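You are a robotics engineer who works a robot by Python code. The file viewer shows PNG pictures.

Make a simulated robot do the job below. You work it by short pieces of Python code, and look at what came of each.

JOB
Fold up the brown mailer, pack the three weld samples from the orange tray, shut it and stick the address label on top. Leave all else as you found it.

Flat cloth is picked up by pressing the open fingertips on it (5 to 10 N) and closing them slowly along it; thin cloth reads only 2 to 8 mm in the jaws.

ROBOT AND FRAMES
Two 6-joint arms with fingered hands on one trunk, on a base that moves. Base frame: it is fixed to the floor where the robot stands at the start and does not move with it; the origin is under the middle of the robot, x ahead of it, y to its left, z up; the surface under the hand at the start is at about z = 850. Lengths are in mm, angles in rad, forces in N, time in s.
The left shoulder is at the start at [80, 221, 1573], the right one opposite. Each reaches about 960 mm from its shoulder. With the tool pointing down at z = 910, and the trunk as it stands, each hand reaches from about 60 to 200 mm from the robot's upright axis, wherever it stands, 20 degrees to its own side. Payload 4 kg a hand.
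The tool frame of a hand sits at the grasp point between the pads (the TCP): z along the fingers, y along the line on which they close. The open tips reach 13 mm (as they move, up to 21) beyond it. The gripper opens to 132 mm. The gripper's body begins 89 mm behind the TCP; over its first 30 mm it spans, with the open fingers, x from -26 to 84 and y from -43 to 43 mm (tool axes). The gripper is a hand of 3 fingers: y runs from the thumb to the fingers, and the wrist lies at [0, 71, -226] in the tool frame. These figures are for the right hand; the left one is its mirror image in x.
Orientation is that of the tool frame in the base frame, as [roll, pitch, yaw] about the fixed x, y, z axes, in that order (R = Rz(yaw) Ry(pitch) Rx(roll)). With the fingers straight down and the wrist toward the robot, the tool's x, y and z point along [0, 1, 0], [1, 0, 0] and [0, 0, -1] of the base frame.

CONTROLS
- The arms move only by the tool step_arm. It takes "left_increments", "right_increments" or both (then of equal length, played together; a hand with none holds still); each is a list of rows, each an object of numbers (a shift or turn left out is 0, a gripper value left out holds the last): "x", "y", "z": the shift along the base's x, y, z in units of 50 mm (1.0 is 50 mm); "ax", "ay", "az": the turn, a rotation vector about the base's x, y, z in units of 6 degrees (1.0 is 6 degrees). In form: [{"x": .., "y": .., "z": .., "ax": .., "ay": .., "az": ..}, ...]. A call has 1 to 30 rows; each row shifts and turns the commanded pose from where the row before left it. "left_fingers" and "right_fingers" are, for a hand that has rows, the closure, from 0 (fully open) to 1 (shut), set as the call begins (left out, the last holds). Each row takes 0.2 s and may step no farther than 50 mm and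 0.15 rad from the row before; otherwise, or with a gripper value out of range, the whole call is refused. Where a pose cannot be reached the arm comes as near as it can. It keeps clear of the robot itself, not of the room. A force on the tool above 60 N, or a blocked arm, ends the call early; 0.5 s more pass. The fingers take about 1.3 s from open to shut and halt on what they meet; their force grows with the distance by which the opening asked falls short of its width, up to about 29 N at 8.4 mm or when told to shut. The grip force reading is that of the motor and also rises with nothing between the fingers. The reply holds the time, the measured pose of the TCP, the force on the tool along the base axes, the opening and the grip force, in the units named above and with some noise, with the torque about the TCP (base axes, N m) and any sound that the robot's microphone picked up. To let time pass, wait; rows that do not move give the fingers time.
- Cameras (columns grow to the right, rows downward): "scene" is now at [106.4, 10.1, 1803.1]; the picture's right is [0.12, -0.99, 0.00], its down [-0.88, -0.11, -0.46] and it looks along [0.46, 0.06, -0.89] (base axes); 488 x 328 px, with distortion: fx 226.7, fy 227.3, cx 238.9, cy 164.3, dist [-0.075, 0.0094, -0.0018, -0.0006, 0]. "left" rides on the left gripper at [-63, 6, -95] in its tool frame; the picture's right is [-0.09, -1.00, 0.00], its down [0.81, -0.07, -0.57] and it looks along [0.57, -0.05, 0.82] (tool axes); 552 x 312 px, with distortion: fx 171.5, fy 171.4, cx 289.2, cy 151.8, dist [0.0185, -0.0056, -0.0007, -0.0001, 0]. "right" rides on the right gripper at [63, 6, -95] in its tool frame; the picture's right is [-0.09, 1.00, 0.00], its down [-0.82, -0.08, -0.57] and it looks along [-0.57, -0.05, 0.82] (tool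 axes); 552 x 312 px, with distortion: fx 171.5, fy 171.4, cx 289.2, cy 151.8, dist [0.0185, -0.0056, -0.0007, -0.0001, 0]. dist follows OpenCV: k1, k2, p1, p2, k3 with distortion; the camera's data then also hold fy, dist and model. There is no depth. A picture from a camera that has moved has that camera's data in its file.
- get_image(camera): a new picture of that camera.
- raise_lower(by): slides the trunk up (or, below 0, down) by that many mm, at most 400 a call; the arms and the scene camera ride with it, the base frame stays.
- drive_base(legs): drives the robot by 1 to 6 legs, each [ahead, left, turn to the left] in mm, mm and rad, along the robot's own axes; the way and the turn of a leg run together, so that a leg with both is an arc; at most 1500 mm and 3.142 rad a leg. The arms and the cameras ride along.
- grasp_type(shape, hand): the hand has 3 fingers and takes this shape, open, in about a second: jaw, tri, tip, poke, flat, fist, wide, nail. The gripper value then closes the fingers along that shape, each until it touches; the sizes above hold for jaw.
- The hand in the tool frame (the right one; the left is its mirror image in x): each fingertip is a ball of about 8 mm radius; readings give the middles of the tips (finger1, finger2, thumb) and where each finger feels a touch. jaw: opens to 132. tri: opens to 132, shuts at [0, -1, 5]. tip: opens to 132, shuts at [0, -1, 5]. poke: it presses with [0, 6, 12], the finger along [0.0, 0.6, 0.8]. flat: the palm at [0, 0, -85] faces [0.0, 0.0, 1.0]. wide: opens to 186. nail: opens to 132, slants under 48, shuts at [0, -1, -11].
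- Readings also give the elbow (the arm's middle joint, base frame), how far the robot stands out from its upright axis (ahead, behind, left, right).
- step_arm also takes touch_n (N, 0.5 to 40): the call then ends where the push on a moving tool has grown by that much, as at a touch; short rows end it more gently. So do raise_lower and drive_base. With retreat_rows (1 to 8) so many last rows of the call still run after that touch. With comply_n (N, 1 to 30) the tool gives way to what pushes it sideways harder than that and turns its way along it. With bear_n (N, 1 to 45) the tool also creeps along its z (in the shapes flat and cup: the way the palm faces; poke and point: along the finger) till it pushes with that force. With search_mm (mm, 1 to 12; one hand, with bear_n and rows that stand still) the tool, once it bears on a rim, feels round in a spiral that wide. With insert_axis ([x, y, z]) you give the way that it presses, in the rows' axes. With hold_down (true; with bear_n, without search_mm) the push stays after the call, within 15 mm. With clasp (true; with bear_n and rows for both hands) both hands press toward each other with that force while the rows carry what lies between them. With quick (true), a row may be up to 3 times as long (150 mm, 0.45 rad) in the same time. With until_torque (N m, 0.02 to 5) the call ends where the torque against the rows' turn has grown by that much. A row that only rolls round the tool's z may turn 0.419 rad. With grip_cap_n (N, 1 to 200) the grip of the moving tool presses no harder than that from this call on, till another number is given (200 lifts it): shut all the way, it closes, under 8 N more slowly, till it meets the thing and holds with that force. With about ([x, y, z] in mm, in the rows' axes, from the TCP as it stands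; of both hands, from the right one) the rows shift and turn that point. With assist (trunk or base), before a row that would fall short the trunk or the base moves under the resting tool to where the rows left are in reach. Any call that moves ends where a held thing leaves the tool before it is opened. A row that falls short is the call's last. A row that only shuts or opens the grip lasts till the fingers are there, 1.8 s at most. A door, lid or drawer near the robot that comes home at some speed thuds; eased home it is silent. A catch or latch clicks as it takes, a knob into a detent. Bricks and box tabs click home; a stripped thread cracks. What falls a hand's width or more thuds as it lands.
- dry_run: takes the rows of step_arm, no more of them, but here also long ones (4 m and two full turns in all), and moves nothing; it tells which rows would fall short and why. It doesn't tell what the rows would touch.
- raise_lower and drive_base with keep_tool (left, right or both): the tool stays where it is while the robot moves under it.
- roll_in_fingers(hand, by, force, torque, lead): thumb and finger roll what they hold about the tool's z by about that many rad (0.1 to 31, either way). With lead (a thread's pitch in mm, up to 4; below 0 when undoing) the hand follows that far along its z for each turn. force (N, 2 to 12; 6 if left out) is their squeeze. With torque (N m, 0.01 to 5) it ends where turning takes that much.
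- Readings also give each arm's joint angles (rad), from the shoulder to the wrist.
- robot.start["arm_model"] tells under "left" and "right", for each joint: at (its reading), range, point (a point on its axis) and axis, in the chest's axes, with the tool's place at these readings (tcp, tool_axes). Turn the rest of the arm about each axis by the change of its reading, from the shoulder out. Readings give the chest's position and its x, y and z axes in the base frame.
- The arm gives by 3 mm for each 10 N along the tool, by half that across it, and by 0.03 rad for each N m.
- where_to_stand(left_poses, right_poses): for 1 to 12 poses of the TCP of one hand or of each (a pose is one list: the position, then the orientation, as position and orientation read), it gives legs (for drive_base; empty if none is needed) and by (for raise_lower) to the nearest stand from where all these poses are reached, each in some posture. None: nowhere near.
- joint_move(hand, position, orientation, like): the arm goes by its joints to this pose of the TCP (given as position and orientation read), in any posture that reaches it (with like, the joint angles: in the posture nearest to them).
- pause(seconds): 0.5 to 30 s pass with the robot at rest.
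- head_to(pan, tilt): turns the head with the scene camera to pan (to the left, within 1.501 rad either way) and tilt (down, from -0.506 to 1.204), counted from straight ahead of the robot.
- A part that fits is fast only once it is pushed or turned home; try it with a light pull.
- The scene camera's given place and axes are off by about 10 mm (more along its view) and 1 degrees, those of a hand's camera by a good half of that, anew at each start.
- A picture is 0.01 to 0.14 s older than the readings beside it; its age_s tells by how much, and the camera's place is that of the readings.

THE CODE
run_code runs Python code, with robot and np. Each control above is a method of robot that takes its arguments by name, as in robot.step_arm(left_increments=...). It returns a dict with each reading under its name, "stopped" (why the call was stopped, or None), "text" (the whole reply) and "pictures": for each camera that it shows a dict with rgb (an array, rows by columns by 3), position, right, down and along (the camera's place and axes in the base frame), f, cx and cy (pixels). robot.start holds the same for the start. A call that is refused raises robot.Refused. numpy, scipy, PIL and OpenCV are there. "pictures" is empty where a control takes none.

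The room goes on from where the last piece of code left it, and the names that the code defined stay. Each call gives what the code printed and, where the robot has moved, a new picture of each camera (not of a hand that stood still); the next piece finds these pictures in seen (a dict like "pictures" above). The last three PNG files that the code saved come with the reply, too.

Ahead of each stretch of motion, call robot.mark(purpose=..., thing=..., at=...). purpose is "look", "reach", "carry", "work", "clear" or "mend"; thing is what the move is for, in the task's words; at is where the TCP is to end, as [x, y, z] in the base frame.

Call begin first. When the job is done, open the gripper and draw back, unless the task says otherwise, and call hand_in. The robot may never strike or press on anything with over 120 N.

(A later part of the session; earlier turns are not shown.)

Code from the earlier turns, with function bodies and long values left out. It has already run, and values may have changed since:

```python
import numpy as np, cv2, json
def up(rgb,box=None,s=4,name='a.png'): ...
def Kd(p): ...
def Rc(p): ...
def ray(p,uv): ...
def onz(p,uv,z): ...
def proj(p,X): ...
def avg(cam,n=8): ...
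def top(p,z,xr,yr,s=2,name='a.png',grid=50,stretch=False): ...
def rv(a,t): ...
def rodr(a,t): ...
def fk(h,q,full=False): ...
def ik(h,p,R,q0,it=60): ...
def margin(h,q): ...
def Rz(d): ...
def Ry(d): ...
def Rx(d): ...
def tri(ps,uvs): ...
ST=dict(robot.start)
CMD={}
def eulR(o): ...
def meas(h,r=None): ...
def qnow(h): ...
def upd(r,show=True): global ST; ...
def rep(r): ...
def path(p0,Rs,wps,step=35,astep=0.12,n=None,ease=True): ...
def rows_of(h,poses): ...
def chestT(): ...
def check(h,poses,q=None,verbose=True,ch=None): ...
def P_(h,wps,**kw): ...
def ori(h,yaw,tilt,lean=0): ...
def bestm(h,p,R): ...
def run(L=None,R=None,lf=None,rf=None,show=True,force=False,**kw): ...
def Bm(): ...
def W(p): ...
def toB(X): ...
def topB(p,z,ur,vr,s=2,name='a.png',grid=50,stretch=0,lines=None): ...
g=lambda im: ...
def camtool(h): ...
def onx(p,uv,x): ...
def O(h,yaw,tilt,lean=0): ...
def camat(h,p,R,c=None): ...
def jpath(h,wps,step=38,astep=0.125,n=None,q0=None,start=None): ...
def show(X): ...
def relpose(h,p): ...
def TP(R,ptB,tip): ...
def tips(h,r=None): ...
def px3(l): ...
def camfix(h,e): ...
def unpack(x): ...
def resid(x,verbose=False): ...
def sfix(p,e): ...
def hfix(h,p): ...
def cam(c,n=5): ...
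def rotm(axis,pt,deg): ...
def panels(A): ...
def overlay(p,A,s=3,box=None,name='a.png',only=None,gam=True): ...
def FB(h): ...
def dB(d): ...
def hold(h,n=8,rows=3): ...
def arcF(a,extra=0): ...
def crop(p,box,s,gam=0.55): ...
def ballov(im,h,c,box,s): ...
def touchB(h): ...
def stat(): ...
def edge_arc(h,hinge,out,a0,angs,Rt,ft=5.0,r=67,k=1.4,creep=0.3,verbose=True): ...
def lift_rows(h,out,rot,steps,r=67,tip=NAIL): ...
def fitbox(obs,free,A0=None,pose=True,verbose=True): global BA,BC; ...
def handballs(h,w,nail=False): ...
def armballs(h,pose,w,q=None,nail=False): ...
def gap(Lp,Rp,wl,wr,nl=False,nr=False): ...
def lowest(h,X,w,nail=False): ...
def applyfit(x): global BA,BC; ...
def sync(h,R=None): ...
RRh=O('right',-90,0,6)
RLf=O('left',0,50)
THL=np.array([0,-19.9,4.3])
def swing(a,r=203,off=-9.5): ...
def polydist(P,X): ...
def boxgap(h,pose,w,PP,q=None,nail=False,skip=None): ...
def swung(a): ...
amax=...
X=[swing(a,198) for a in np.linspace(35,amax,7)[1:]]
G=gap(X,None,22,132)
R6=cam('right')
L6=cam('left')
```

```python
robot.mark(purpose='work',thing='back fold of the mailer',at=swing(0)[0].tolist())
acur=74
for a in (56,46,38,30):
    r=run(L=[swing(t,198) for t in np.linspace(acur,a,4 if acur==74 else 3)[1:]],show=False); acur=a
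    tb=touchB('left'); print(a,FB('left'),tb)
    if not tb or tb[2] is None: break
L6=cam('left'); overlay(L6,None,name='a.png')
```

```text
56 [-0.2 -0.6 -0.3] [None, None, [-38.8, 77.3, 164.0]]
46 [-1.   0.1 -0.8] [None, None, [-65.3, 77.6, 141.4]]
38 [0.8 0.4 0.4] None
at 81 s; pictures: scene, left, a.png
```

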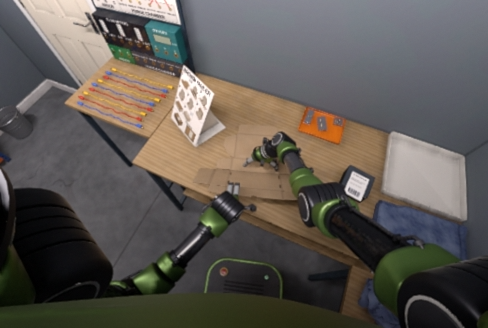

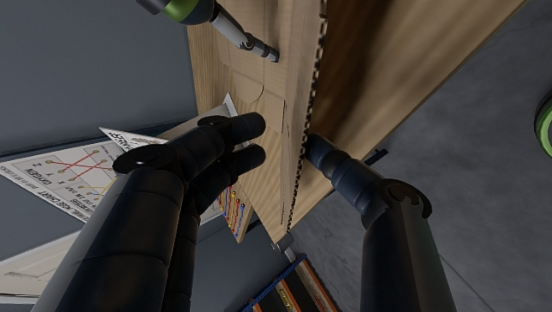

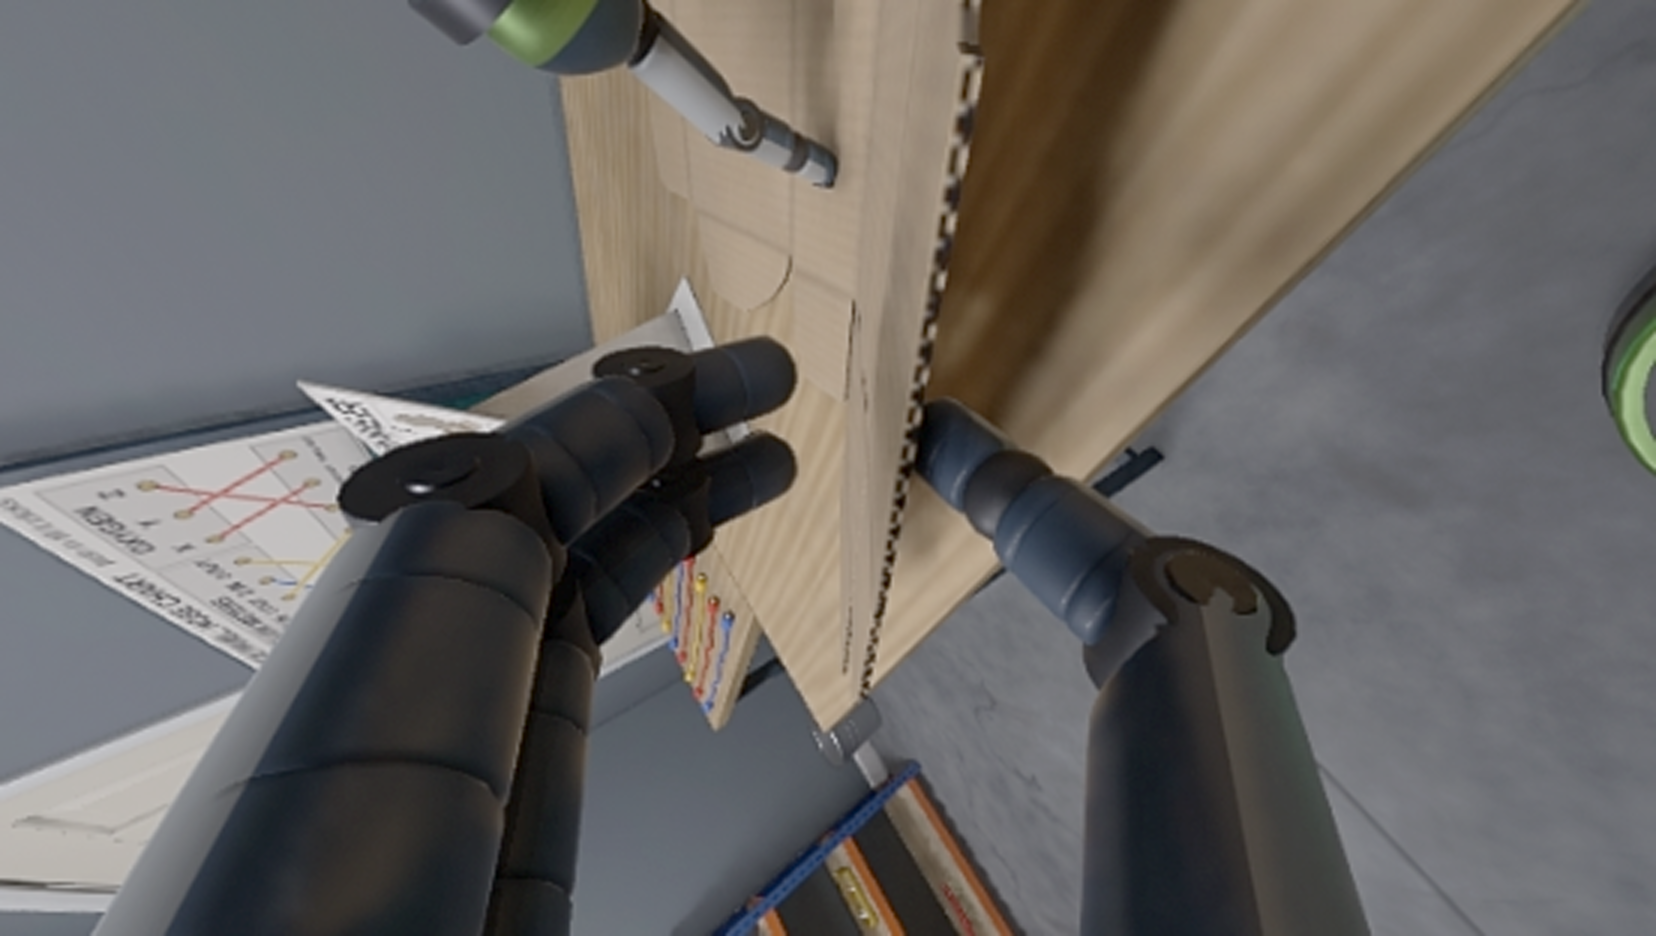

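```python
r=run(L=[swing(t,198) for t in (35,32)],show=False); acur=32; stat()
L6=cam('left'); R6=cam('right'); overlay(L6,None,name='a.png'); overlay(R6,None,name='b.png')
```

```text
left tips [[-73.4, 64.2, 127.6], [-73.4, 88.3, 126.5], [-99.5, 75.6, 97.9]] F_B [ 0.6  0.3 -0.2] touch None
right tips [[117.1, -98.9, 10.8], [93.1, -99.5, 9.9], [105.3, 49.0, 9.9]] F_B [-0.8 -0.6 13.9] touch [None, [90.9, -105.9, 3.9], [105.0, 50.1, 3.2]]
at 82 s; pictures: scene, left, a.png, b.png
```

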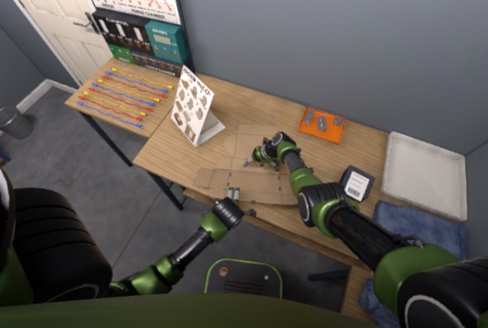

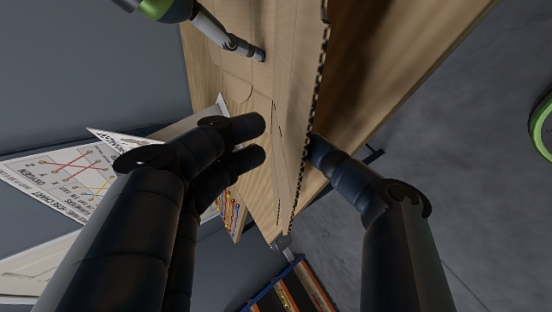

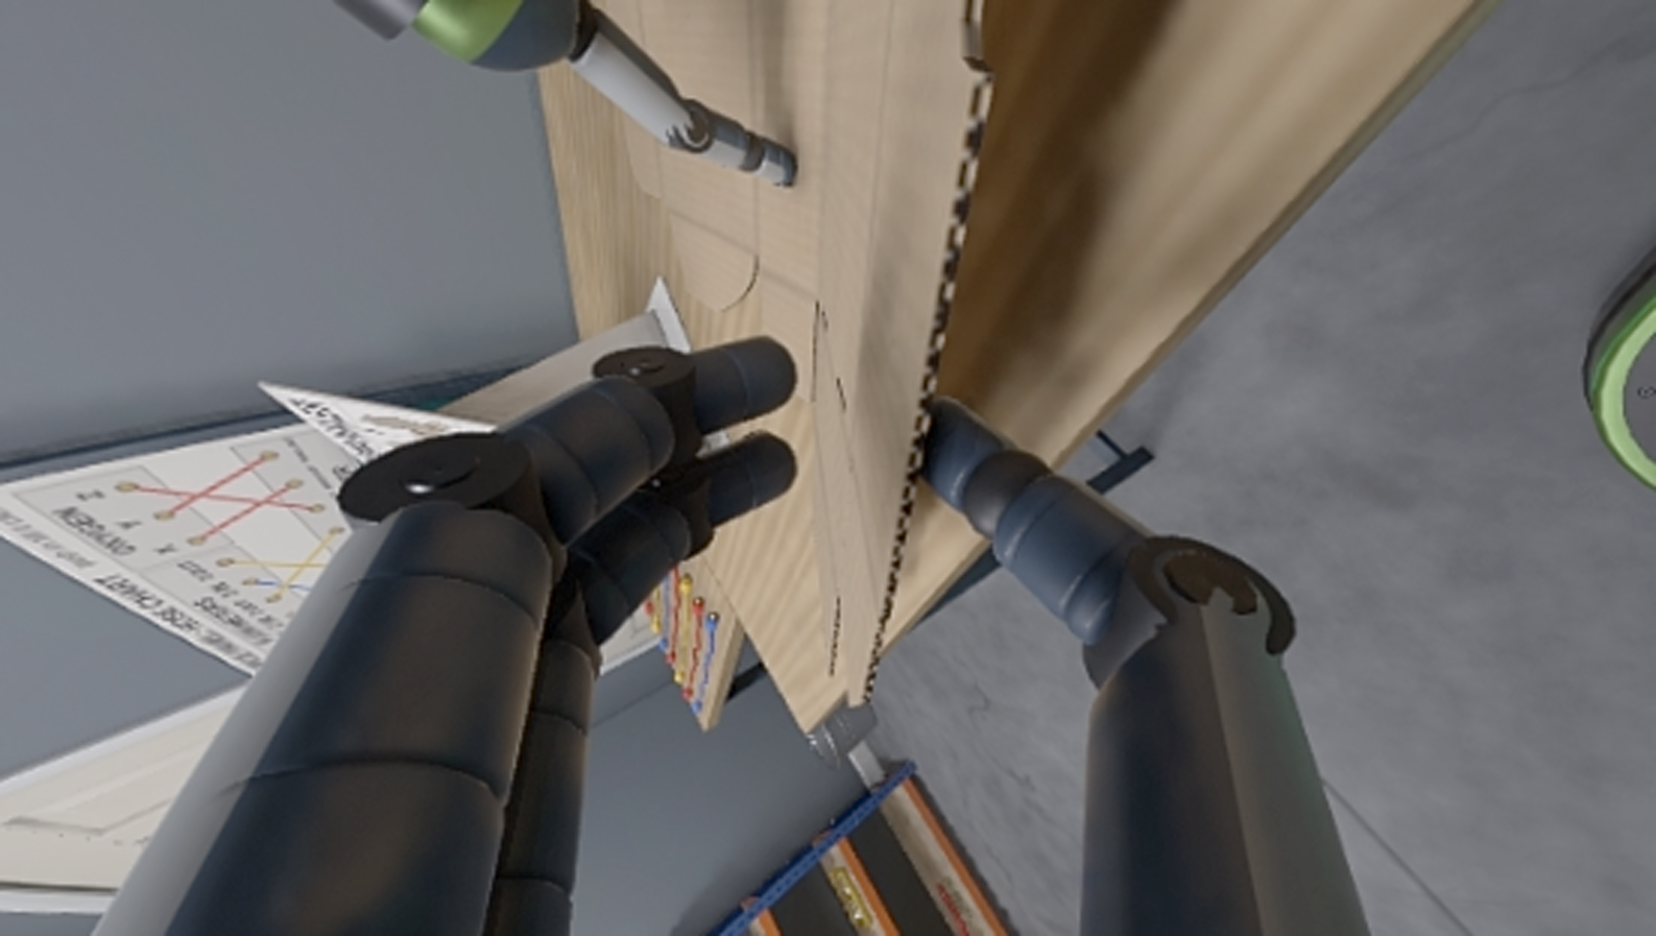

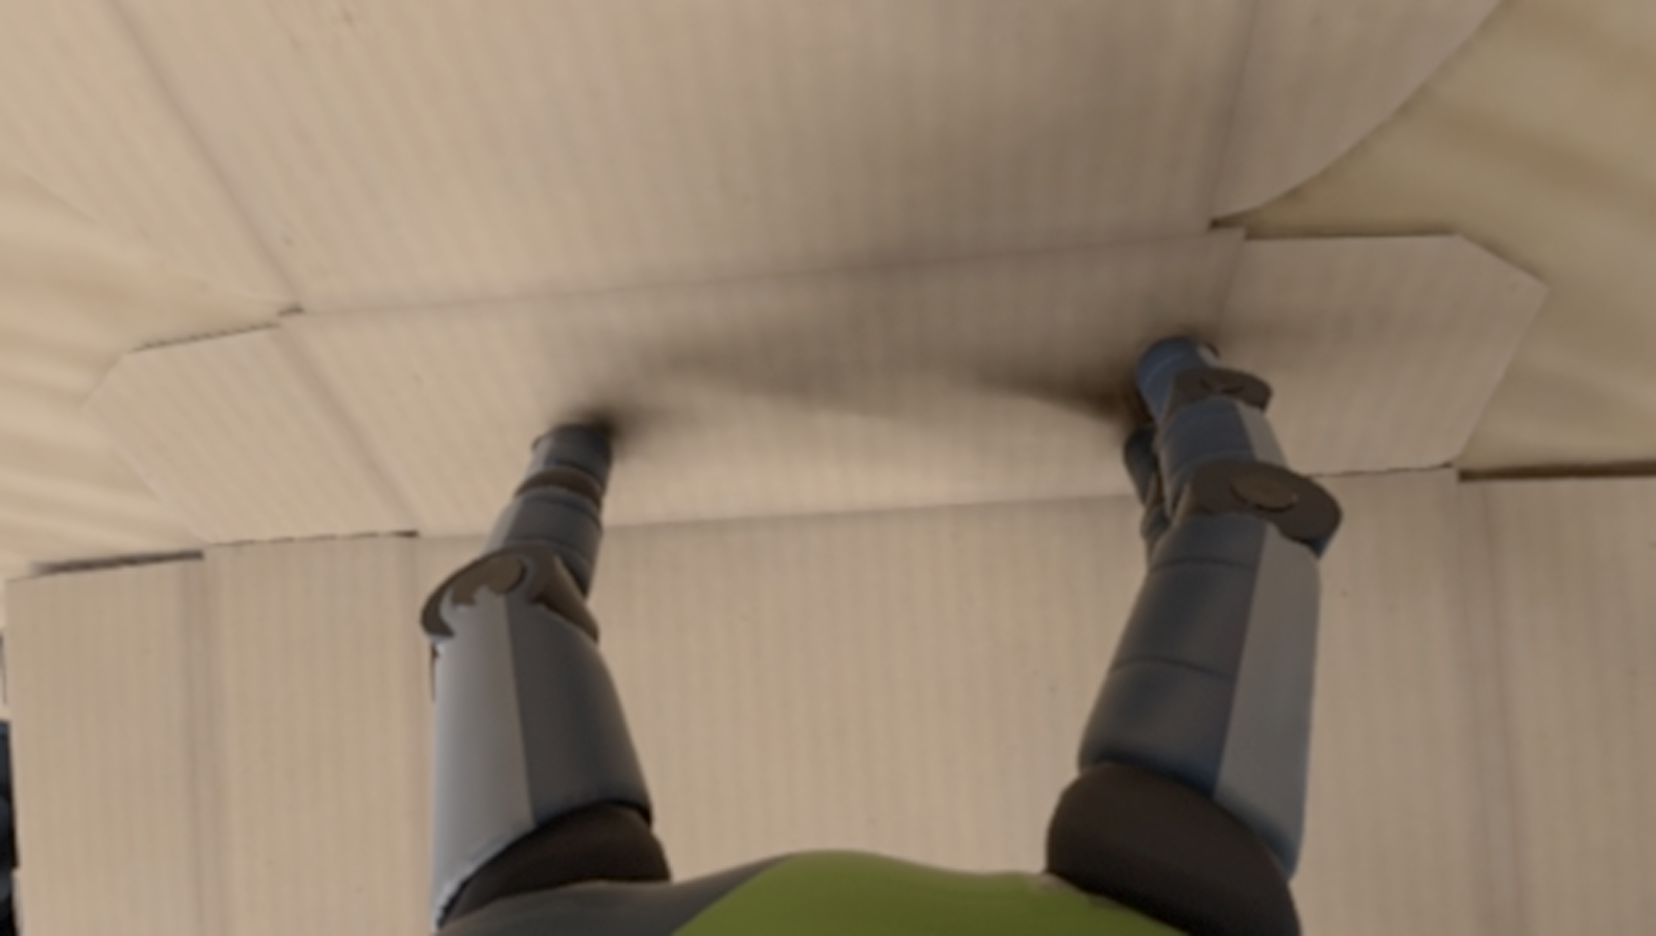

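```python
def edgecol(p,row=100):
    a=p['rgbf'][row-6:row+7,270:345].mean((0,2)); return 270+int(np.argmin(np.diff(a)))
print(32,edgecol(L6))
e0=edgecol(L6); ims=[]
for a in (26,20,14,8):
    r=run(L=[swing(t,199) for t in np.linspace(acur,a,3)[1:]],show=False); acur=a
    L6=cam('left',2); e=edgecol(L6); print(a,e,touchB('left'),FB('left')); ims.append(g(L6['rgb'])[:,200:400])
    if e<e0-5: break
up(np.hstack(ims),None,3,'a.png')
```

```text
32 271
26 302 None [ 0.1 -0.5 -0.5]
20 277 None [ 0.5  0.2 -0.2]
14 284 None [-0.4  0.2 -0.2]
8 295 None [ 0.1  0.4 -0.4]
at 86 s; pictures: scene, left
```

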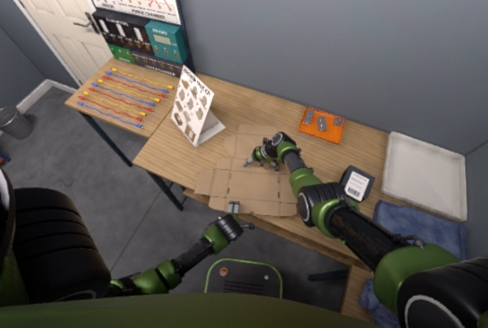

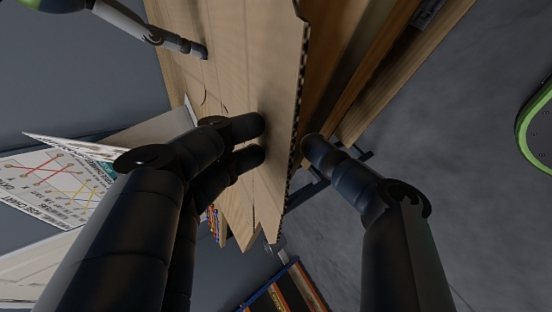

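```python
up(np.hstack(ims),None,2,'d.png')
```

```text
at 86 s; pictures: d.png
```

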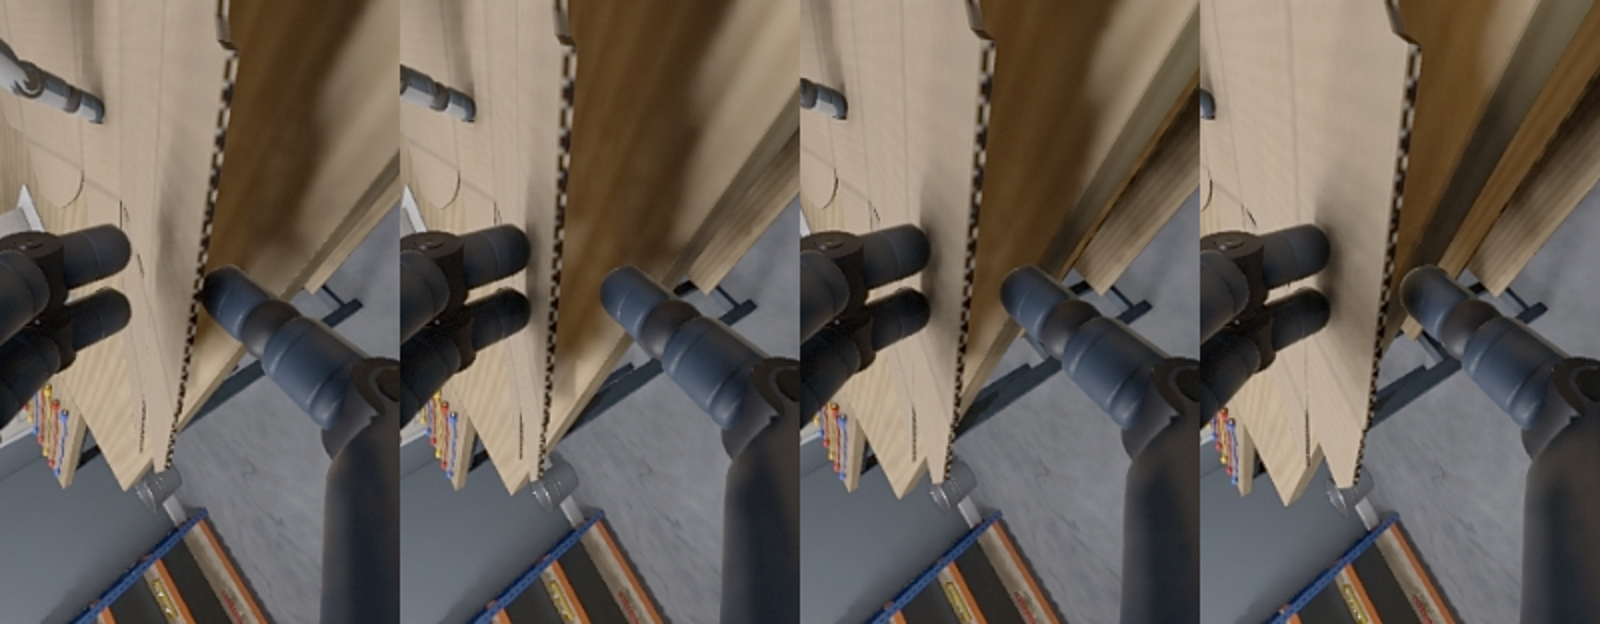

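```python
def place(A,n,pt,off=0):
    """flat point of a panel in the folded state, off along the panel's inner normal"""
    P0=panels({})[n]; P1=panels(A)[n]
    e1=P0[1]-P0[0]; e2=P0[2]-P0[0]
    c=np.linalg.lstsq(np.c_[e1[:2],e2[:2]],np.array(pt)-P0[0,:2],rcond=None)[0]
    nrm=np.cross(P1[1]-P1[0],P1[2]-P1[0])/np.cross(e1,e2)[2]
    return P1[0]+c[0]*(P1[1]-P1[0])+c[1]*(P1[2]-P1[0])+nrm*off
def roll(R,d): return R@rodr(np.array([0,0,1.]),np.radians(d))
THR=np.array([0,-24.9,-12.8])
SKIP=list(range(20,23))
def lidstate(b,load=1): return dict(B=b,lid=12*load-3*np.cos(np.radians(b)),DR=13*load)
c,C=chestT()
for dz in (0,-50):
  print('trunk',dz)
  q=np.array([0,0.5,0.9,0,-1.2,-1.5])
  for b in (22,35,50,65,80,95,110,130):
    A=lidstate(b,min(1,(b-22)/37)); PP=panels(A); tip=place(A,'DR',(178,-130),-9.5); res=[]
    for t in (35,45,55,65):
      for rl in range(0,121,15):
        R=roll(O('right',90,t),-rl); pose=(TP(R,tip,THR),R)
        gq=boxgap('right',pose,32,{k:PP[k] for k in('B','lid','DR','BR','SR','SR2')},None,True,SKIP)
        m=min(gq.values())
        if m>=0:
            qq,e=ik('right',C.T@(pose[0]-c-[0,0,dz]),C.T@R,q,30)
            res.append((t,rl,m,round(float(margin('right',qq).min()),2) if e<1 else -round(e)))
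    print(b,tip,res)
```

```text
trunk 0
22 [ 174.2 -130.    29.4] [(45, 0, 2, -49), (45, 15, 1, -31), (45, 30, 0, -15), (55, 0, 6, -58), (55, 15, 6, -41), (55, 30, 4, -27), (55, 45, 2, -18), (55, 60, 0, -66), (65, 0, 10, -72), (65, 15, 10, -56), (65, 30, 9, -43), (65, 45, 7, -41), (65, 60, 4, -195), (65, 75, 0, -273)]
35 [ 163.  -130.7   55.6] [(35, 15, 0, 0.43), (35, 30, 0, 0.65), (35, 45, 1, 0.76), (35, 60, 0, 0.4), (45, 0, 3, -25), (45, 15, 5, 0.18), (45, 30, 5, 0.55), (45, 45, 5, 0.59), (45, 60, 4, 0.17), (45, 75, 0, -86), (55, 0, 8, -35), (55, 15, 9, -12), (55, 30, 9, 0.21), (55, 45, 9, 0.32), (55, 60, 8, -42), (55, 75, 5, -173), (55, 90, 2, -283), (65, 0, 11, -49), (65, 15, 13, -35), (65, 30, 13, -18), (65, 45, 13, -19), (65, 60, 11, -73), (65, 75, 9, -237), (65, 90, 3, -307)]
50 [ 141.4 -131.2   80.6] [(35, 15, 2, 0.8), (35, 30, 8, 0.93), (35, 45, 8, 0.8), (35, 60, 5, 0.45), (35, 75, 2, 0.02), (45, 15, 5, 0.77), (45, 30, 11, 0.89), (45, 45, 12, 0.66), (45, 60, 13, 0.29), (45, 75, 9, -36), (45, 90, 5, -155), (45, 105, 0, -300), (55, 15, 9, 0.64), (55, 30, 14, 0.77), (55, 45, 15, 0.5), (55, 60, 16, 0.1), (55, 75, 15, -86), (55, 90, 12, -262), (55, 105, 6, -392), (55, 120, 0, -411), (65, 0, 0, -16), (65, 15, 11, 0.3), (65, 30, 17, 0.55), (65, 45, 18, 0.29), (65, 60, 18, -31), (65, 75, 17, -123), (65, 90, 14, -313), (65, 105, 10, -356)]
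65 [ 115.  -131.5   96.7] [(35, 60, 0, 0.48), (35, 75, 0, 0.08), (35, 90, 2, -83), (35, 105, 3, -183), (35, 120, 2, -355), (45, 30, 5, 0.87), (45, 45, 10, 0.69), (45, 60, 12, 0.34), (45, 75, 13, -17), (45, 90, 14, -119), (45, 105, 14, -240), (45, 120, 10, -337), (55, 15, 0, 0.76), (55, 30, 11, 0.86), (55, 45, 19, 0.56), (55, 60, 21, 0.19), (55, 75, 21, -52), (55, 90, 20, -165), (55, 105, 17, -313), (55, 120, 13, -378), (65, 15, 0, 0.77), (65, 30, 11, 0.72), (65, 45, 20, 0.41), (65, 60, 22, 0.03), (65, 75, 22, -96), (65, 90, 21, -270), (65, 105, 19, -303), (65, 120, 14, -395)]
80 [  88.4 -131.5  104. ] [(35, 75, 1, 0.1), (35, 90, 2, -74), (35, 105, 4, -169), (35, 120, 5, -261), (45, 60, 4, 0.37), (45, 75, 12, -8), (45, 90, 15, -106), (45, 105, 16, -205), (45, 120, 18, -339), (55, 45, 5, 0.59), (55, 60, 16, 0.23), (55, 75, 24, -40), (55, 90, 24, -140), (55, 105, 23, -280), (55, 120, 20, -338), (65, 45, 10, 0.45), (65, 60, 20, 0.09), (65, 75, 24, -73), (65, 90, 24, -197), (65, 105, 23, -295), (65, 120, 21, -397)]
95 [  60.8 -131.5  104.2] [(35, 90, 2, -72), (35, 105, 9, -164), (35, 120, 17, -248), (45, 75, 4, -7), (45, 90, 13, -102), (45, 105, 21, -195), (45, 120, 24, -331), (55, 60, 0, 0.24), (55, 75, 11, -36), (55, 90, 24, -132), (55, 105, 27, -239), (55, 120, 25, -386), (65, 60, 3, 0.11), (65, 75, 19, -66), (65, 90, 26, -169), (65, 105, 26, -336), (65, 120, 25, -351)]
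110 [  34.1 -131.5   97. ] [(35, 0, 0, 0.43), (35, 90, 0, -76), (35, 105, 5, -168), (35, 120, 18, -248), (45, 0, 2, 0.47), (45, 90, 2, -107), (45, 105, 15, -197), (45, 120, 23, -293), (55, 0, 6, 0.5), (55, 90, 8, -135), (55, 105, 22, -234), (55, 120, 25, -336), (65, 0, 6, 0.53), (65, 75, 0, -69), (65, 90, 16, -168), (65, 105, 25, -301), (65, 120, 27, -383)]
130 [   3.3 -131.5   77.1] [(35, 0, 9, 0.46), (35, 15, 0, 0.62), (35, 120, 6, -262), (45, 0, 8, 0.5), (45, 15, 4, 0.66), (45, 105, 0, -213), (45, 120, 10, -312), (55, 0, 6, 0.54), (55, 15, 8, 0.69), (55, 105, 5, -252), (55, 120, 15, -348), (65, 0, 4, 0.56), (65, 15, 8, 0.7), (65, 30, 2, 0.72), (65, 105, 9, -286), (65, 120, 19, -396)]
trunk -50
22 [ 174.2 -130.    29.4] [(45, 0, 2, -19), (45, 15, 1, 0.41), (45, 30, 0, 0.64), (55, 0, 6, -30), (55, 15, 6, -6), (55, 30, 4, 0.43), (55, 45, 2, 0.42), (55, 60, 0, -2), (65, 0, 10, -44), (65, 15, 10, -24), (65, 30, 9, -15), (65, 45, 7, -32), (65, 60, 4, -124), (65, 75, 0, -185)]
35 [ 163.  -130.7   55.6] [(35, 15, 0, 0.76), (35, 30, 0, 0.89), (35, 45, 1, 0.8), (35, 60, 0, 0.47), (45, 0, 3, 0.52), (45, 15, 5, 0.75), (45, 30, 5, 0.88), (45, 45, 5, 0.68), (45, 60, 4, 0.33), (45, 75, 0, -22), (55, 0, 8, 0.18), (55, 15, 9, 0.62), (55, 30, 9, 0.77), (55, 45, 9, 0.54), (55, 60, 8, 0.16), (55, 75, 5, -66), (55, 90, 2, -239), (65, 0, 11, -18), (65, 15, 13, 0.27), (65, 30, 13, 0.55), (65, 45, 13, 0.35), (65, 60, 11, -12), (65, 75, 9, -108), (65, 90, 3, -246)]
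50 [ 141.4 -131.2   80.6] [(35, 15, 2, 0.62), (35, 30, 8, 0.76), (35, 45, 8, 0.81), (35, 60, 5, 0.5), (35, 75, 2, 0.13), (45, 15, 5, 0.66), (45, 30, 11, 0.8), (45, 45, 12, 0.72), (45, 60, 13, 0.39), (45, 75, 9, 0.0), (45, 90, 5, -96), (45, 105, 0, -202), (55, 15, 9, 0.7), (55, 30, 14, 0.83), (55, 45, 15, 0.61), (55, 60, 16, 0.27), (55, 75, 15, -30), (55, 90, 12, -133), (55, 105, 6, -260), (55, 120, 0, -358), (65, 0, 0, 0.59), (65, 15, 11, 0.74), (65, 30, 17, 0.77), (65, 45, 18, 0.48), (65, 60, 18, 0.12), (65, 75, 17, -66), (65, 90, 14, -209), (65, 105, 10, -278)]
65 [ 115.  -131.5   96.7] [(35, 60, 0, 0.52), (35, 75, 0, 0.16), (35, 90, 2, -52), (35, 105, 3, -141), (35, 120, 2, -226), (45, 30, 5, 0.71), (45, 45, 10, 0.74), (45, 60, 12, 0.43), (45, 75, 13, 0.06), (45, 90, 14, -77), (45, 105, 14, -169), (45, 120, 10, -282), (55, 15, 0, 0.6), (55, 30, 11, 0.74), (55, 45, 19, 0.65), (55, 60, 21, 0.33), (55, 75, 21, -12), (55, 90, 20, -105), (55, 105, 17, -208), (55, 120, 13, -371), (65, 15, 0, 0.63), (65, 30, 11, 0.77), (65, 45, 20, 0.55), (65, 60, 22, 0.21), (65, 75, 22, -40), (65, 90, 21, -138), (65, 105, 19, -244), (65, 120, 14, -381)]
80 [  88.4 -131.5  104. ] [(35, 75, 1, 0.18), (35, 90, 2, -47), (35, 105, 4, -132), (35, 120, 5, -212), (45, 60, 4, 0.44), (45, 75, 12, 0.08), (45, 90, 15, -69), (45, 105, 16, -156), (45, 120, 18, -242), (55, 45, 5, 0.67), (55, 60, 16, 0.35), (55, 75, 24, -4), (55, 90, 24, -93), (55, 105, 23, -184), (55, 120, 20, -305), (65, 45, 10, 0.57), (65, 60, 20, 0.25), (65, 75, 24, -28), (65, 90, 24, -119), (65, 105, 23, -231), (65, 120, 21, -371)]
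95 [  60.8 -131.5  104.2] [(35, 90, 2, -46), (35, 105, 9, -130), (35, 120, 17, -206), (45, 75, 4, 0.09), (45, 90, 13, -68), (45, 105, 21, -152), (45, 120, 24, -232), (55, 60, 0, 0.35), (55, 75, 11, -3), (55, 90, 24, -90), (55, 105, 27, -176), (55, 120, 25, -271), (65, 60, 3, 0.26), (65, 75, 19, -25), (65, 90, 26, -113), (65, 105, 26, -207), (65, 120, 25, -299)]
110 [  34.1 -131.5   97. ] [(35, 0, 0, 0.28), (35, 90, 0, -49), (35, 105, 5, -134), (35, 120, 18, -209), (45, 0, 2, 0.32), (45, 90, 2, -72), (45, 105, 15, -156), (45, 120, 23, -232), (55, 0, 6, 0.36), (55, 90, 8, -94), (55, 105, 22, -178), (55, 120, 25, -263), (65, 0, 6, 0.38), (65, 75, 0, -29), (65, 90, 16, -116), (65, 105, 25, -205), (65, 120, 27, -313)]
130 [   3.3 -131.5   77.1] [(35, 0, 9, 0.32), (35, 15, 0, 0.48), (35, 120, 6, -221), (45, 0, 8, 0.36), (45, 15, 4, 0.51), (45, 105, 0, -170), (45, 120, 10, -245), (55, 0, 6, 0.39), (55, 15, 8, 0.54), (55, 105, 5, -192), (55, 120, 15, -277), (65, 0, 4, 0.41), (65, 15, 8, 0.56), (65, 30, 2, 0.71), (65, 105, 9, -219), (65, 120, 19, -336)]
at 86 s; pictures: none, as the robot has not moved
```

```python
def nback(A,n):
    return place(A,n,(178,-130),-1)-place(A,n,(178,-130),0)
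def seat(h,R,A,n,pt,w,nail,tip):
    """pose with the hand's nearest part just touching the back of panel n"""
    P=panels(A)[n]; nb=place(A,n,pt,-1)-place(A,n,pt,0); p0=place(A,n,pt)
    for d in np.arange(45,0,-1.):
        pose=(TP(R,p0+nb*d,tip),R); X=armballs(h,pose,w,None,nail); dd=polydist(P,toB(X[:,:3]))-X[:,3]
        if dd.min()<1.5: break
    i=int(dd.argmin()); side=(toB(X[i,:3])-p0)@nb/(X[i,3]+dd[i])
    return pose,i,side,d
for dz in (-50,-110):
  print('trunk',dz)
  q=np.array([0,0.5,0.9,0,-1.2,-1.])
  for b in (22,40,58,75,95,112,130):
    A=lidstate(b,min(1,(b-22)/37)); PP=panels(A); res=[]
    for t in (45,55,65,75):
      for rl in range(-45,91,15):
        R=roll(O('right',90,t),rl)
        pose,i,side,d=seat('right',R,A,'DR',(176,-124),0,True,[0,0,-11])
        gq=boxgap('right',pose,0,{k:PP[k] for k in('B','lid','BR','SR','SR2')},None,True)
        if side>0.9 and min(gq.values())>=2 and lowest('right',[pose],0,True)[0]>4:
            qq,e=ik('right',C.T@(pose[0]-c-[0,0,dz]),C.T@R,q,30)
            if e<1: res.append((t,rl,i,int(d),round(float(margin('right',qq).min()),2)))
    print(b,res)
```

```text
trunk -50
22 []
40 [(45, -45, 14, 45, 0.45)]
58 [(45, -45, 15, 45, 0.65), (45, -30, 15, 45, 0.84), (45, -15, 17, 45, 0.75), (45, 0, 18, 45, 0.58), (45, 15, 18, 40, 0.38), (55, -45, 15, 45, 0.5), (55, -30, 15, 45, 0.7), (55, -15, 15, 45, 0.58), (55, 0, 15, 43, 0.37), (65, -30, 15, 45, 0.41)]
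75 [(45, -45, 15, 45, 0.69), (45, -30, 15, 44, 0.79), (45, -15, 15, 37, 0.63), (45, 0, 15, 29, 0.48), (45, 15, 10, 21, 0.34), (55, -45, 15, 45, 0.58), (55, -30, 15, 42, 0.82), (55, -15, 15, 35, 0.67), (55, 0, 15, 27, 0.53), (55, 15, 10, 21, 0.39), (55, 30, 10, 18, 0.29), (65, -45, 15, 45, 0.45), (65, -30, 15, 40, 0.74), (65, -15, 15, 33, 0.71), (65, 0, 15, 24, 0.57), (65, 15, 10, 21, 0.46), (65, 30, 10, 18, 0.39), (75, -45, 15, 43, 0.28), (75, -30, 15, 38, 0.59), (75, -15, 15, 31, 0.64), (75, 0, 10, 22, 0.57), (75, 15, 10, 20, 0.23)]
95 [(45, -45, 15, 32, 0.71), (45, -30, 15, 26, 0.69), (45, -15, 10, 22, 0.53), (45, 0, 10, 21, 0.39), (45, 90, 25, 42, 0.02), (55, -45, 15, 31, 0.63), (55, -30, 15, 24, 0.72), (55, -15, 10, 22, 0.57), (55, 0, 10, 20, 0.43), (55, 15, 10, 17, 0.29), (55, 45, 22, 22, 0.09), (55, 60, 23, 29, 0.05), (65, -45, 15, 31, 0.53), (65, -30, 15, 24, 0.75), (65, -15, 10, 22, 0.61), (65, 0, 10, 20, 0.47), (65, 15, 10, 17, 0.34), (65, 45, 22, 23, 0.16), (75, -45, 15, 31, 0.42), (75, -30, 15, 24, 0.69), (75, -15, 10, 21, 0.64), (75, 0, 10, 19, 0.51), (75, 15, 10, 16, 0.39)]
112 [(45, -45, 10, 22, 0.72), (45, -30, 10, 21, 0.67), (45, -15, 10, 20, 0.52), (45, 0, 10, 18, 0.37), (45, 15, 10, 15, 0.23), (45, 30, 22, 16, 0.1), (55, -45, 10, 22, 0.63), (55, -30, 10, 21, 0.71), (55, -15, 10, 19, 0.56), (55, 0, 10, 17, 0.41), (55, 15, 21, 14, 0.27), (55, 30, 22, 18, 0.14), (65, -45, 10, 23, 0.53), (65, -30, 10, 21, 0.73), (65, -15, 10, 19, 0.59), (65, 0, 10, 16, 0.44), (65, 15, 21, 16, 0.31), (65, 30, 22, 21, 0.18), (75, -45, 10, 23, 0.42), (75, -30, 10, 21, 0.7), (75, -15, 10, 18, 0.61), (75, 0, 10, 15, 0.47), (75, 30, 22, 23, 0.23)]
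130 [(45, -45, 10, 20, 0.7), (45, -30, 10, 18, 0.71), (45, -15, 10, 16, 0.55), (45, 0, 10, 14, 0.39), (45, 15, 20, 13, 0.25), (45, 30, 22, 14, 0.12), (45, 45, 23, 15, 0.0), (55, -45, 10, 20, 0.6), (55, -30, 10, 18, 0.73), (55, -15, 10, 15, 0.58), (55, 0, 20, 13, 0.43), (55, 15, 22, 15, 0.28), (55, 30, 22, 17, 0.15), (55, 45, 23, 20, 0.03), (65, -45, 10, 20, 0.5), (65, -30, 10, 18, 0.75), (65, -15, 10, 15, 0.61), (65, 0, 21, 15, 0.46), (65, 30, 22, 21, 0.18), (65, 45, 23, 24, 0.07), (75, -45, 10, 20, 0.39), (75, -15, 21, 15, 0.62), (75, 0, 21, 18, 0.48), (75, 30, 22, 25, 0.21), (75, 45, 23, 29, 0.11)]
trunk -110
22 []
40 [(45, -45, 14, 45, 0.67), (45, -15, 14, 45, 0.7), (55, -45, 14, 45, 0.53), (55, -15, 7, 45, 0.53), (65, -30, 5, 45, 0.35)]
58 [(45, -45, 15, 45, 0.71), (45, -30, 15, 45, 0.72), (45, -15, 17, 45, 0.59), (45, 0, 18, 45, 0.46), (45, 15, 18, 40, 0.34), (45, 30, 18, 32, 0.22), (45, 45, 18, 23, 0.12), (55, -45, 15, 45, 0.63), (55, -30, 15, 45, 0.77), (55, -15, 15, 45, 0.64), (55, 0, 15, 43, 0.51), (55, 15, 17, 34, 0.37), (55, 30, 17, 25, 0.25), (55, 45, 10, 18, 0.17), (65, -30, 15, 45, 0.79), (65, -15, 15, 45, 0.69), (65, 0, 15, 40, 0.56), (65, 15, 15, 31, 0.43), (65, 30, 10, 21, 0.33), (75, -30, 15, 45, 0.64), (75, -15, 15, 43, 0.54), (75, 0, 15, 36, 0.43)]
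75 [(45, -45, 15, 45, 0.74), (45, -30, 15, 44, 0.61), (45, -15, 15, 37, 0.45), (45, 0, 15, 29, 0.3), (45, 15, 10, 21, 0.15), (55, -45, 15, 45, 0.68), (55, -30, 15, 42, 0.65), (55, -15, 15, 35, 0.49), (55, 0, 15, 27, 0.34), (55, 15, 10, 21, 0.2), (55, 30, 10, 18, 0.08), (65, -45, 15, 45, 0.6), (65, -30, 15, 40, 0.68), (65, -15, 15, 33, 0.53), (65, 0, 15, 24, 0.38), (65, 15, 10, 21, 0.25), (65, 30, 10, 18, 0.14), (75, -45, 15, 43, 0.51), (75, -30, 15, 38, 0.71), (75, -15, 15, 31, 0.57), (75, 0, 10, 22, 0.42), (75, 15, 10, 20, 0.3), (75, 30, 10, 17, 0.2)]
95 [(45, -45, 15, 32, 0.67), (45, -30, 15, 26, 0.52), (45, -15, 10, 22, 0.36), (45, 0, 10, 21, 0.21), (55, -45, 15, 31, 0.7), (55, -30, 15, 24, 0.56), (55, -15, 10, 22, 0.4), (55, 0, 10, 20, 0.26), (55, 15, 10, 17, 0.12), (65, -45, 15, 31, 0.65), (65, -30, 15, 24, 0.59), (65, -15, 10, 22, 0.44), (65, 0, 10, 20, 0.3), (65, 15, 10, 17, 0.16), (75, -45, 15, 31, 0.58), (75, -30, 15, 24, 0.62), (75, -15, 10, 21, 0.48), (75, 0, 10, 19, 0.34), (75, 15, 10, 16, 0.2), (75, 45, 22, 24, 0.0)]
112 [(45, -45, 10, 22, 0.66), (45, -30, 10, 21, 0.5), (45, -15, 10, 20, 0.35), (45, 0, 10, 18, 0.19), (45, 15, 10, 15, 0.05), (55, -45, 10, 22, 0.69), (55, -30, 10, 21, 0.54), (55, -15, 10, 19, 0.39), (55, 0, 10, 17, 0.24), (55, 15, 21, 14, 0.1), (65, -45, 10, 23, 0.65), (65, -30, 10, 21, 0.57), (65, -15, 10, 19, 0.42), (65, 0, 10, 16, 0.28), (65, 15, 21, 16, 0.13), (65, 30, 22, 21, 0.0), (75, -45, 10, 23, 0.58), (75, -30, 10, 21, 0.6), (75, -15, 10, 18, 0.46), (75, 0, 10, 15, 0.31), (75, 30, 22, 23, 0.04)]
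130 [(45, -45, 10, 20, 0.69), (45, -30, 10, 18, 0.54), (45, -15, 10, 16, 0.38), (45, 0, 10, 14, 0.22), (45, 15, 20, 13, 0.07), (55, -45, 10, 20, 0.69), (55, -30, 10, 18, 0.57), (55, -15, 10, 15, 0.42), (55, 0, 20, 13, 0.26), (55, 15, 22, 15, 0.11), (65, -45, 10, 20, 0.62), (65, -30, 10, 18, 0.59), (65, -15, 10, 15, 0.45), (65, 0, 21, 15, 0.29), (65, 30, 22, 21, 0.01), (75, -45, 10, 20, 0.54), (75, -15, 21, 15, 0.47), (75, 0, 21, 18, 0.32), (75, 30, 22, 25, 0.03)]
at 86 s; pictures: none, as the robot has not moved
```

```python
sync('right'); pr=CMD['right'][0]
THR44=np.array([0,-30.9,-12.5])
def Rfork(t,rl): return roll(O('right',90,t),-rl)
Rst=Rfork(50,22)
Rp=P_('right',[(pr+dB([-4,0,26]),RRh),(pr+dB([-16,-12,62]),RRh)],n=3)
qq=check('right',Rp,verbose=False)[0][-1]
pre=TP(Rst,[165,-190,30+55],THR44)
Rp+=jpath('right',[(W([70,-110,112]),O('right',0,22)),(pre,Rst)],start=Rp[-1],q0=qq,astep=0.14)
Lp=[CMD['left']]*2+[(TP(RLf,[-128,75,z],THL),RLf) for z in (5,-9,-18,-18)]
Lp+=path(*Lp[-1],[(TP(RLf,[-153,75,-16],THL),RLf),(TP(RLf,[-162,72,8],THL),RLf),(TP(RLf,[-140,62,38],THL),RLf),(TP(RLf,[-42,40,16+55],THL),RLf)],step=16)
check('left',Lp); qs=check('right',Rp)[0]; show(Rp); print(gap(Lp,Rp,22,60))
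PP=panels(dict(B=28))
print([min(boxgap('right',x,w,{k:PP[k] for k in('lid','DR','tuck','BR')},q,True).values()) for x,q,w in zip(Rp,qs,np.maximum(44,np.linspace(132,-300,len(Rp))))])
print(robot.dry_run(right_increments=rows_of('right',Rp[:30]))['text'])
```

```text
left n 19 min margin 0.64 bad [] q [-0.61, -0.17, 1.68, -0.1, -1.37, 0.66]
right n 29 min margin 0.12 bad [] q [0.11, 0.6, 0.66, 0.27, -1.06, -2.1]
[101, -25, 36] | [95, -31, 56] | [88, -37, 76] | [91, -47, 77] | [93, -55, 79] | [95, -63, 81] | [97, -71, 84] | [97, -77, 87] | [97, -83, 91] | [96, -88, 94] | [93, -93, 98] | [89, -98, 102] | [84, -102, 106] | [76, -107, 109] | [76, -107, 111] | [90, -99, 108] | [103, -93, 106] | [115, -88, 106] | [125, -84, 106] | [133, -82, 108] | [139, -82, 109] | [145, -84, 110] | [149, -89, 112] | [151, -95, 112] | [153, -104, 112] | [154, -115, 110] | [154, -129, 107] | [154, -144, 104] | [153, -162, 99]
[174, 170, 178, 186, 191, 188, 194, 192, 183, 173, 163, 153, 145, 138, 133, 132, 128, 120, 114, 123, 132, 144, 157, 165, 172, 178, 186, 193, 202]
[7, 24, 42, 41, 42, 44, 61, 64, 67, 71, 76, 81, 86, 93, 94, 84, 77, 72, 68, 62, 56, 52, 48, 44, 39, 35, 32, 30, 34]
every row is in reach
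right fingertips at the last pose, as now bent (base frame): [[618.0, 115.0, 990.0], [635.0, 131.0, 997.0], [720.0, 72.0, 889.0]]
at 86 s; pictures: scene
```

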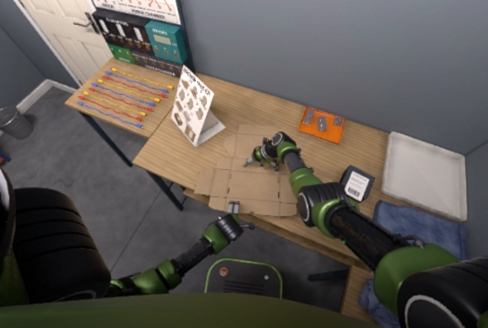

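```python
robot.mark(purpose='reach',thing='lid side of the mailer',at=(pre-[0,0,55]).tolist())
r=run(L=Lp[:2],R=Rp[:2],show=False)
r=run(L=Lp[2:],R=Rp[2:],rf=0.667); stat()
sync('left'); sync('right')
print(ST['right_fingertips'],ST['right_gripper_width'])
R6=cam('right'); L6=cam('left'); S6=cam('scene',6)
overlay(R6,dict(B=26),name='a.png'); overlay(L6,dict(B=26),name='b.png'); overlay(S6,dict(B=26),s=7,box=(170,100,350,240),name='c.png')
```

```text
t=94.8 stop=None
 l p=[412.4, 180.0, 940.9] F=[-0.5, -0.3, 0.6] T=[0.02, 0.0, -0.02] w=21.6 g=0.0
 r p=[672.5, 95.2, 944.8] F=[1.1, 0.0, 0.5] T=[-0.01, 0.02, -0.01] w=44.6 g=0.0
  left joints allow a turn about the tool's z of: [4.014, -1.745]
  right joints allow a turn about the tool's z of: [0.349, -0.698]
   left off [-3.1 -0.1  2. ] rot [-0.1  0.   0.1]
   right off [-4.4 -0.8 -4. ] rot [-0.5 -0.  -0.2]
left tips [[-19.2, 29.8, 102.8], [-19.1, 53.9, 101.6], [-45.3, 41.2, 73.1]] F_B [-0.6 -0.   0.6] touch None
right tips [[126.9, -154.1, 119.8], [150.0, -147.6, 127.0], [160.1, -188.4, 81.3]] F_B [ 1.  -0.5  0.5] touch None
[[12.2, 29.8, -11.2], [-12.9, 30.2, -10.9], [0.4, -30.4, -12.4]] 44.6
at 95 s; pictures: scene, right, left, a.png, b.png, c.png
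```

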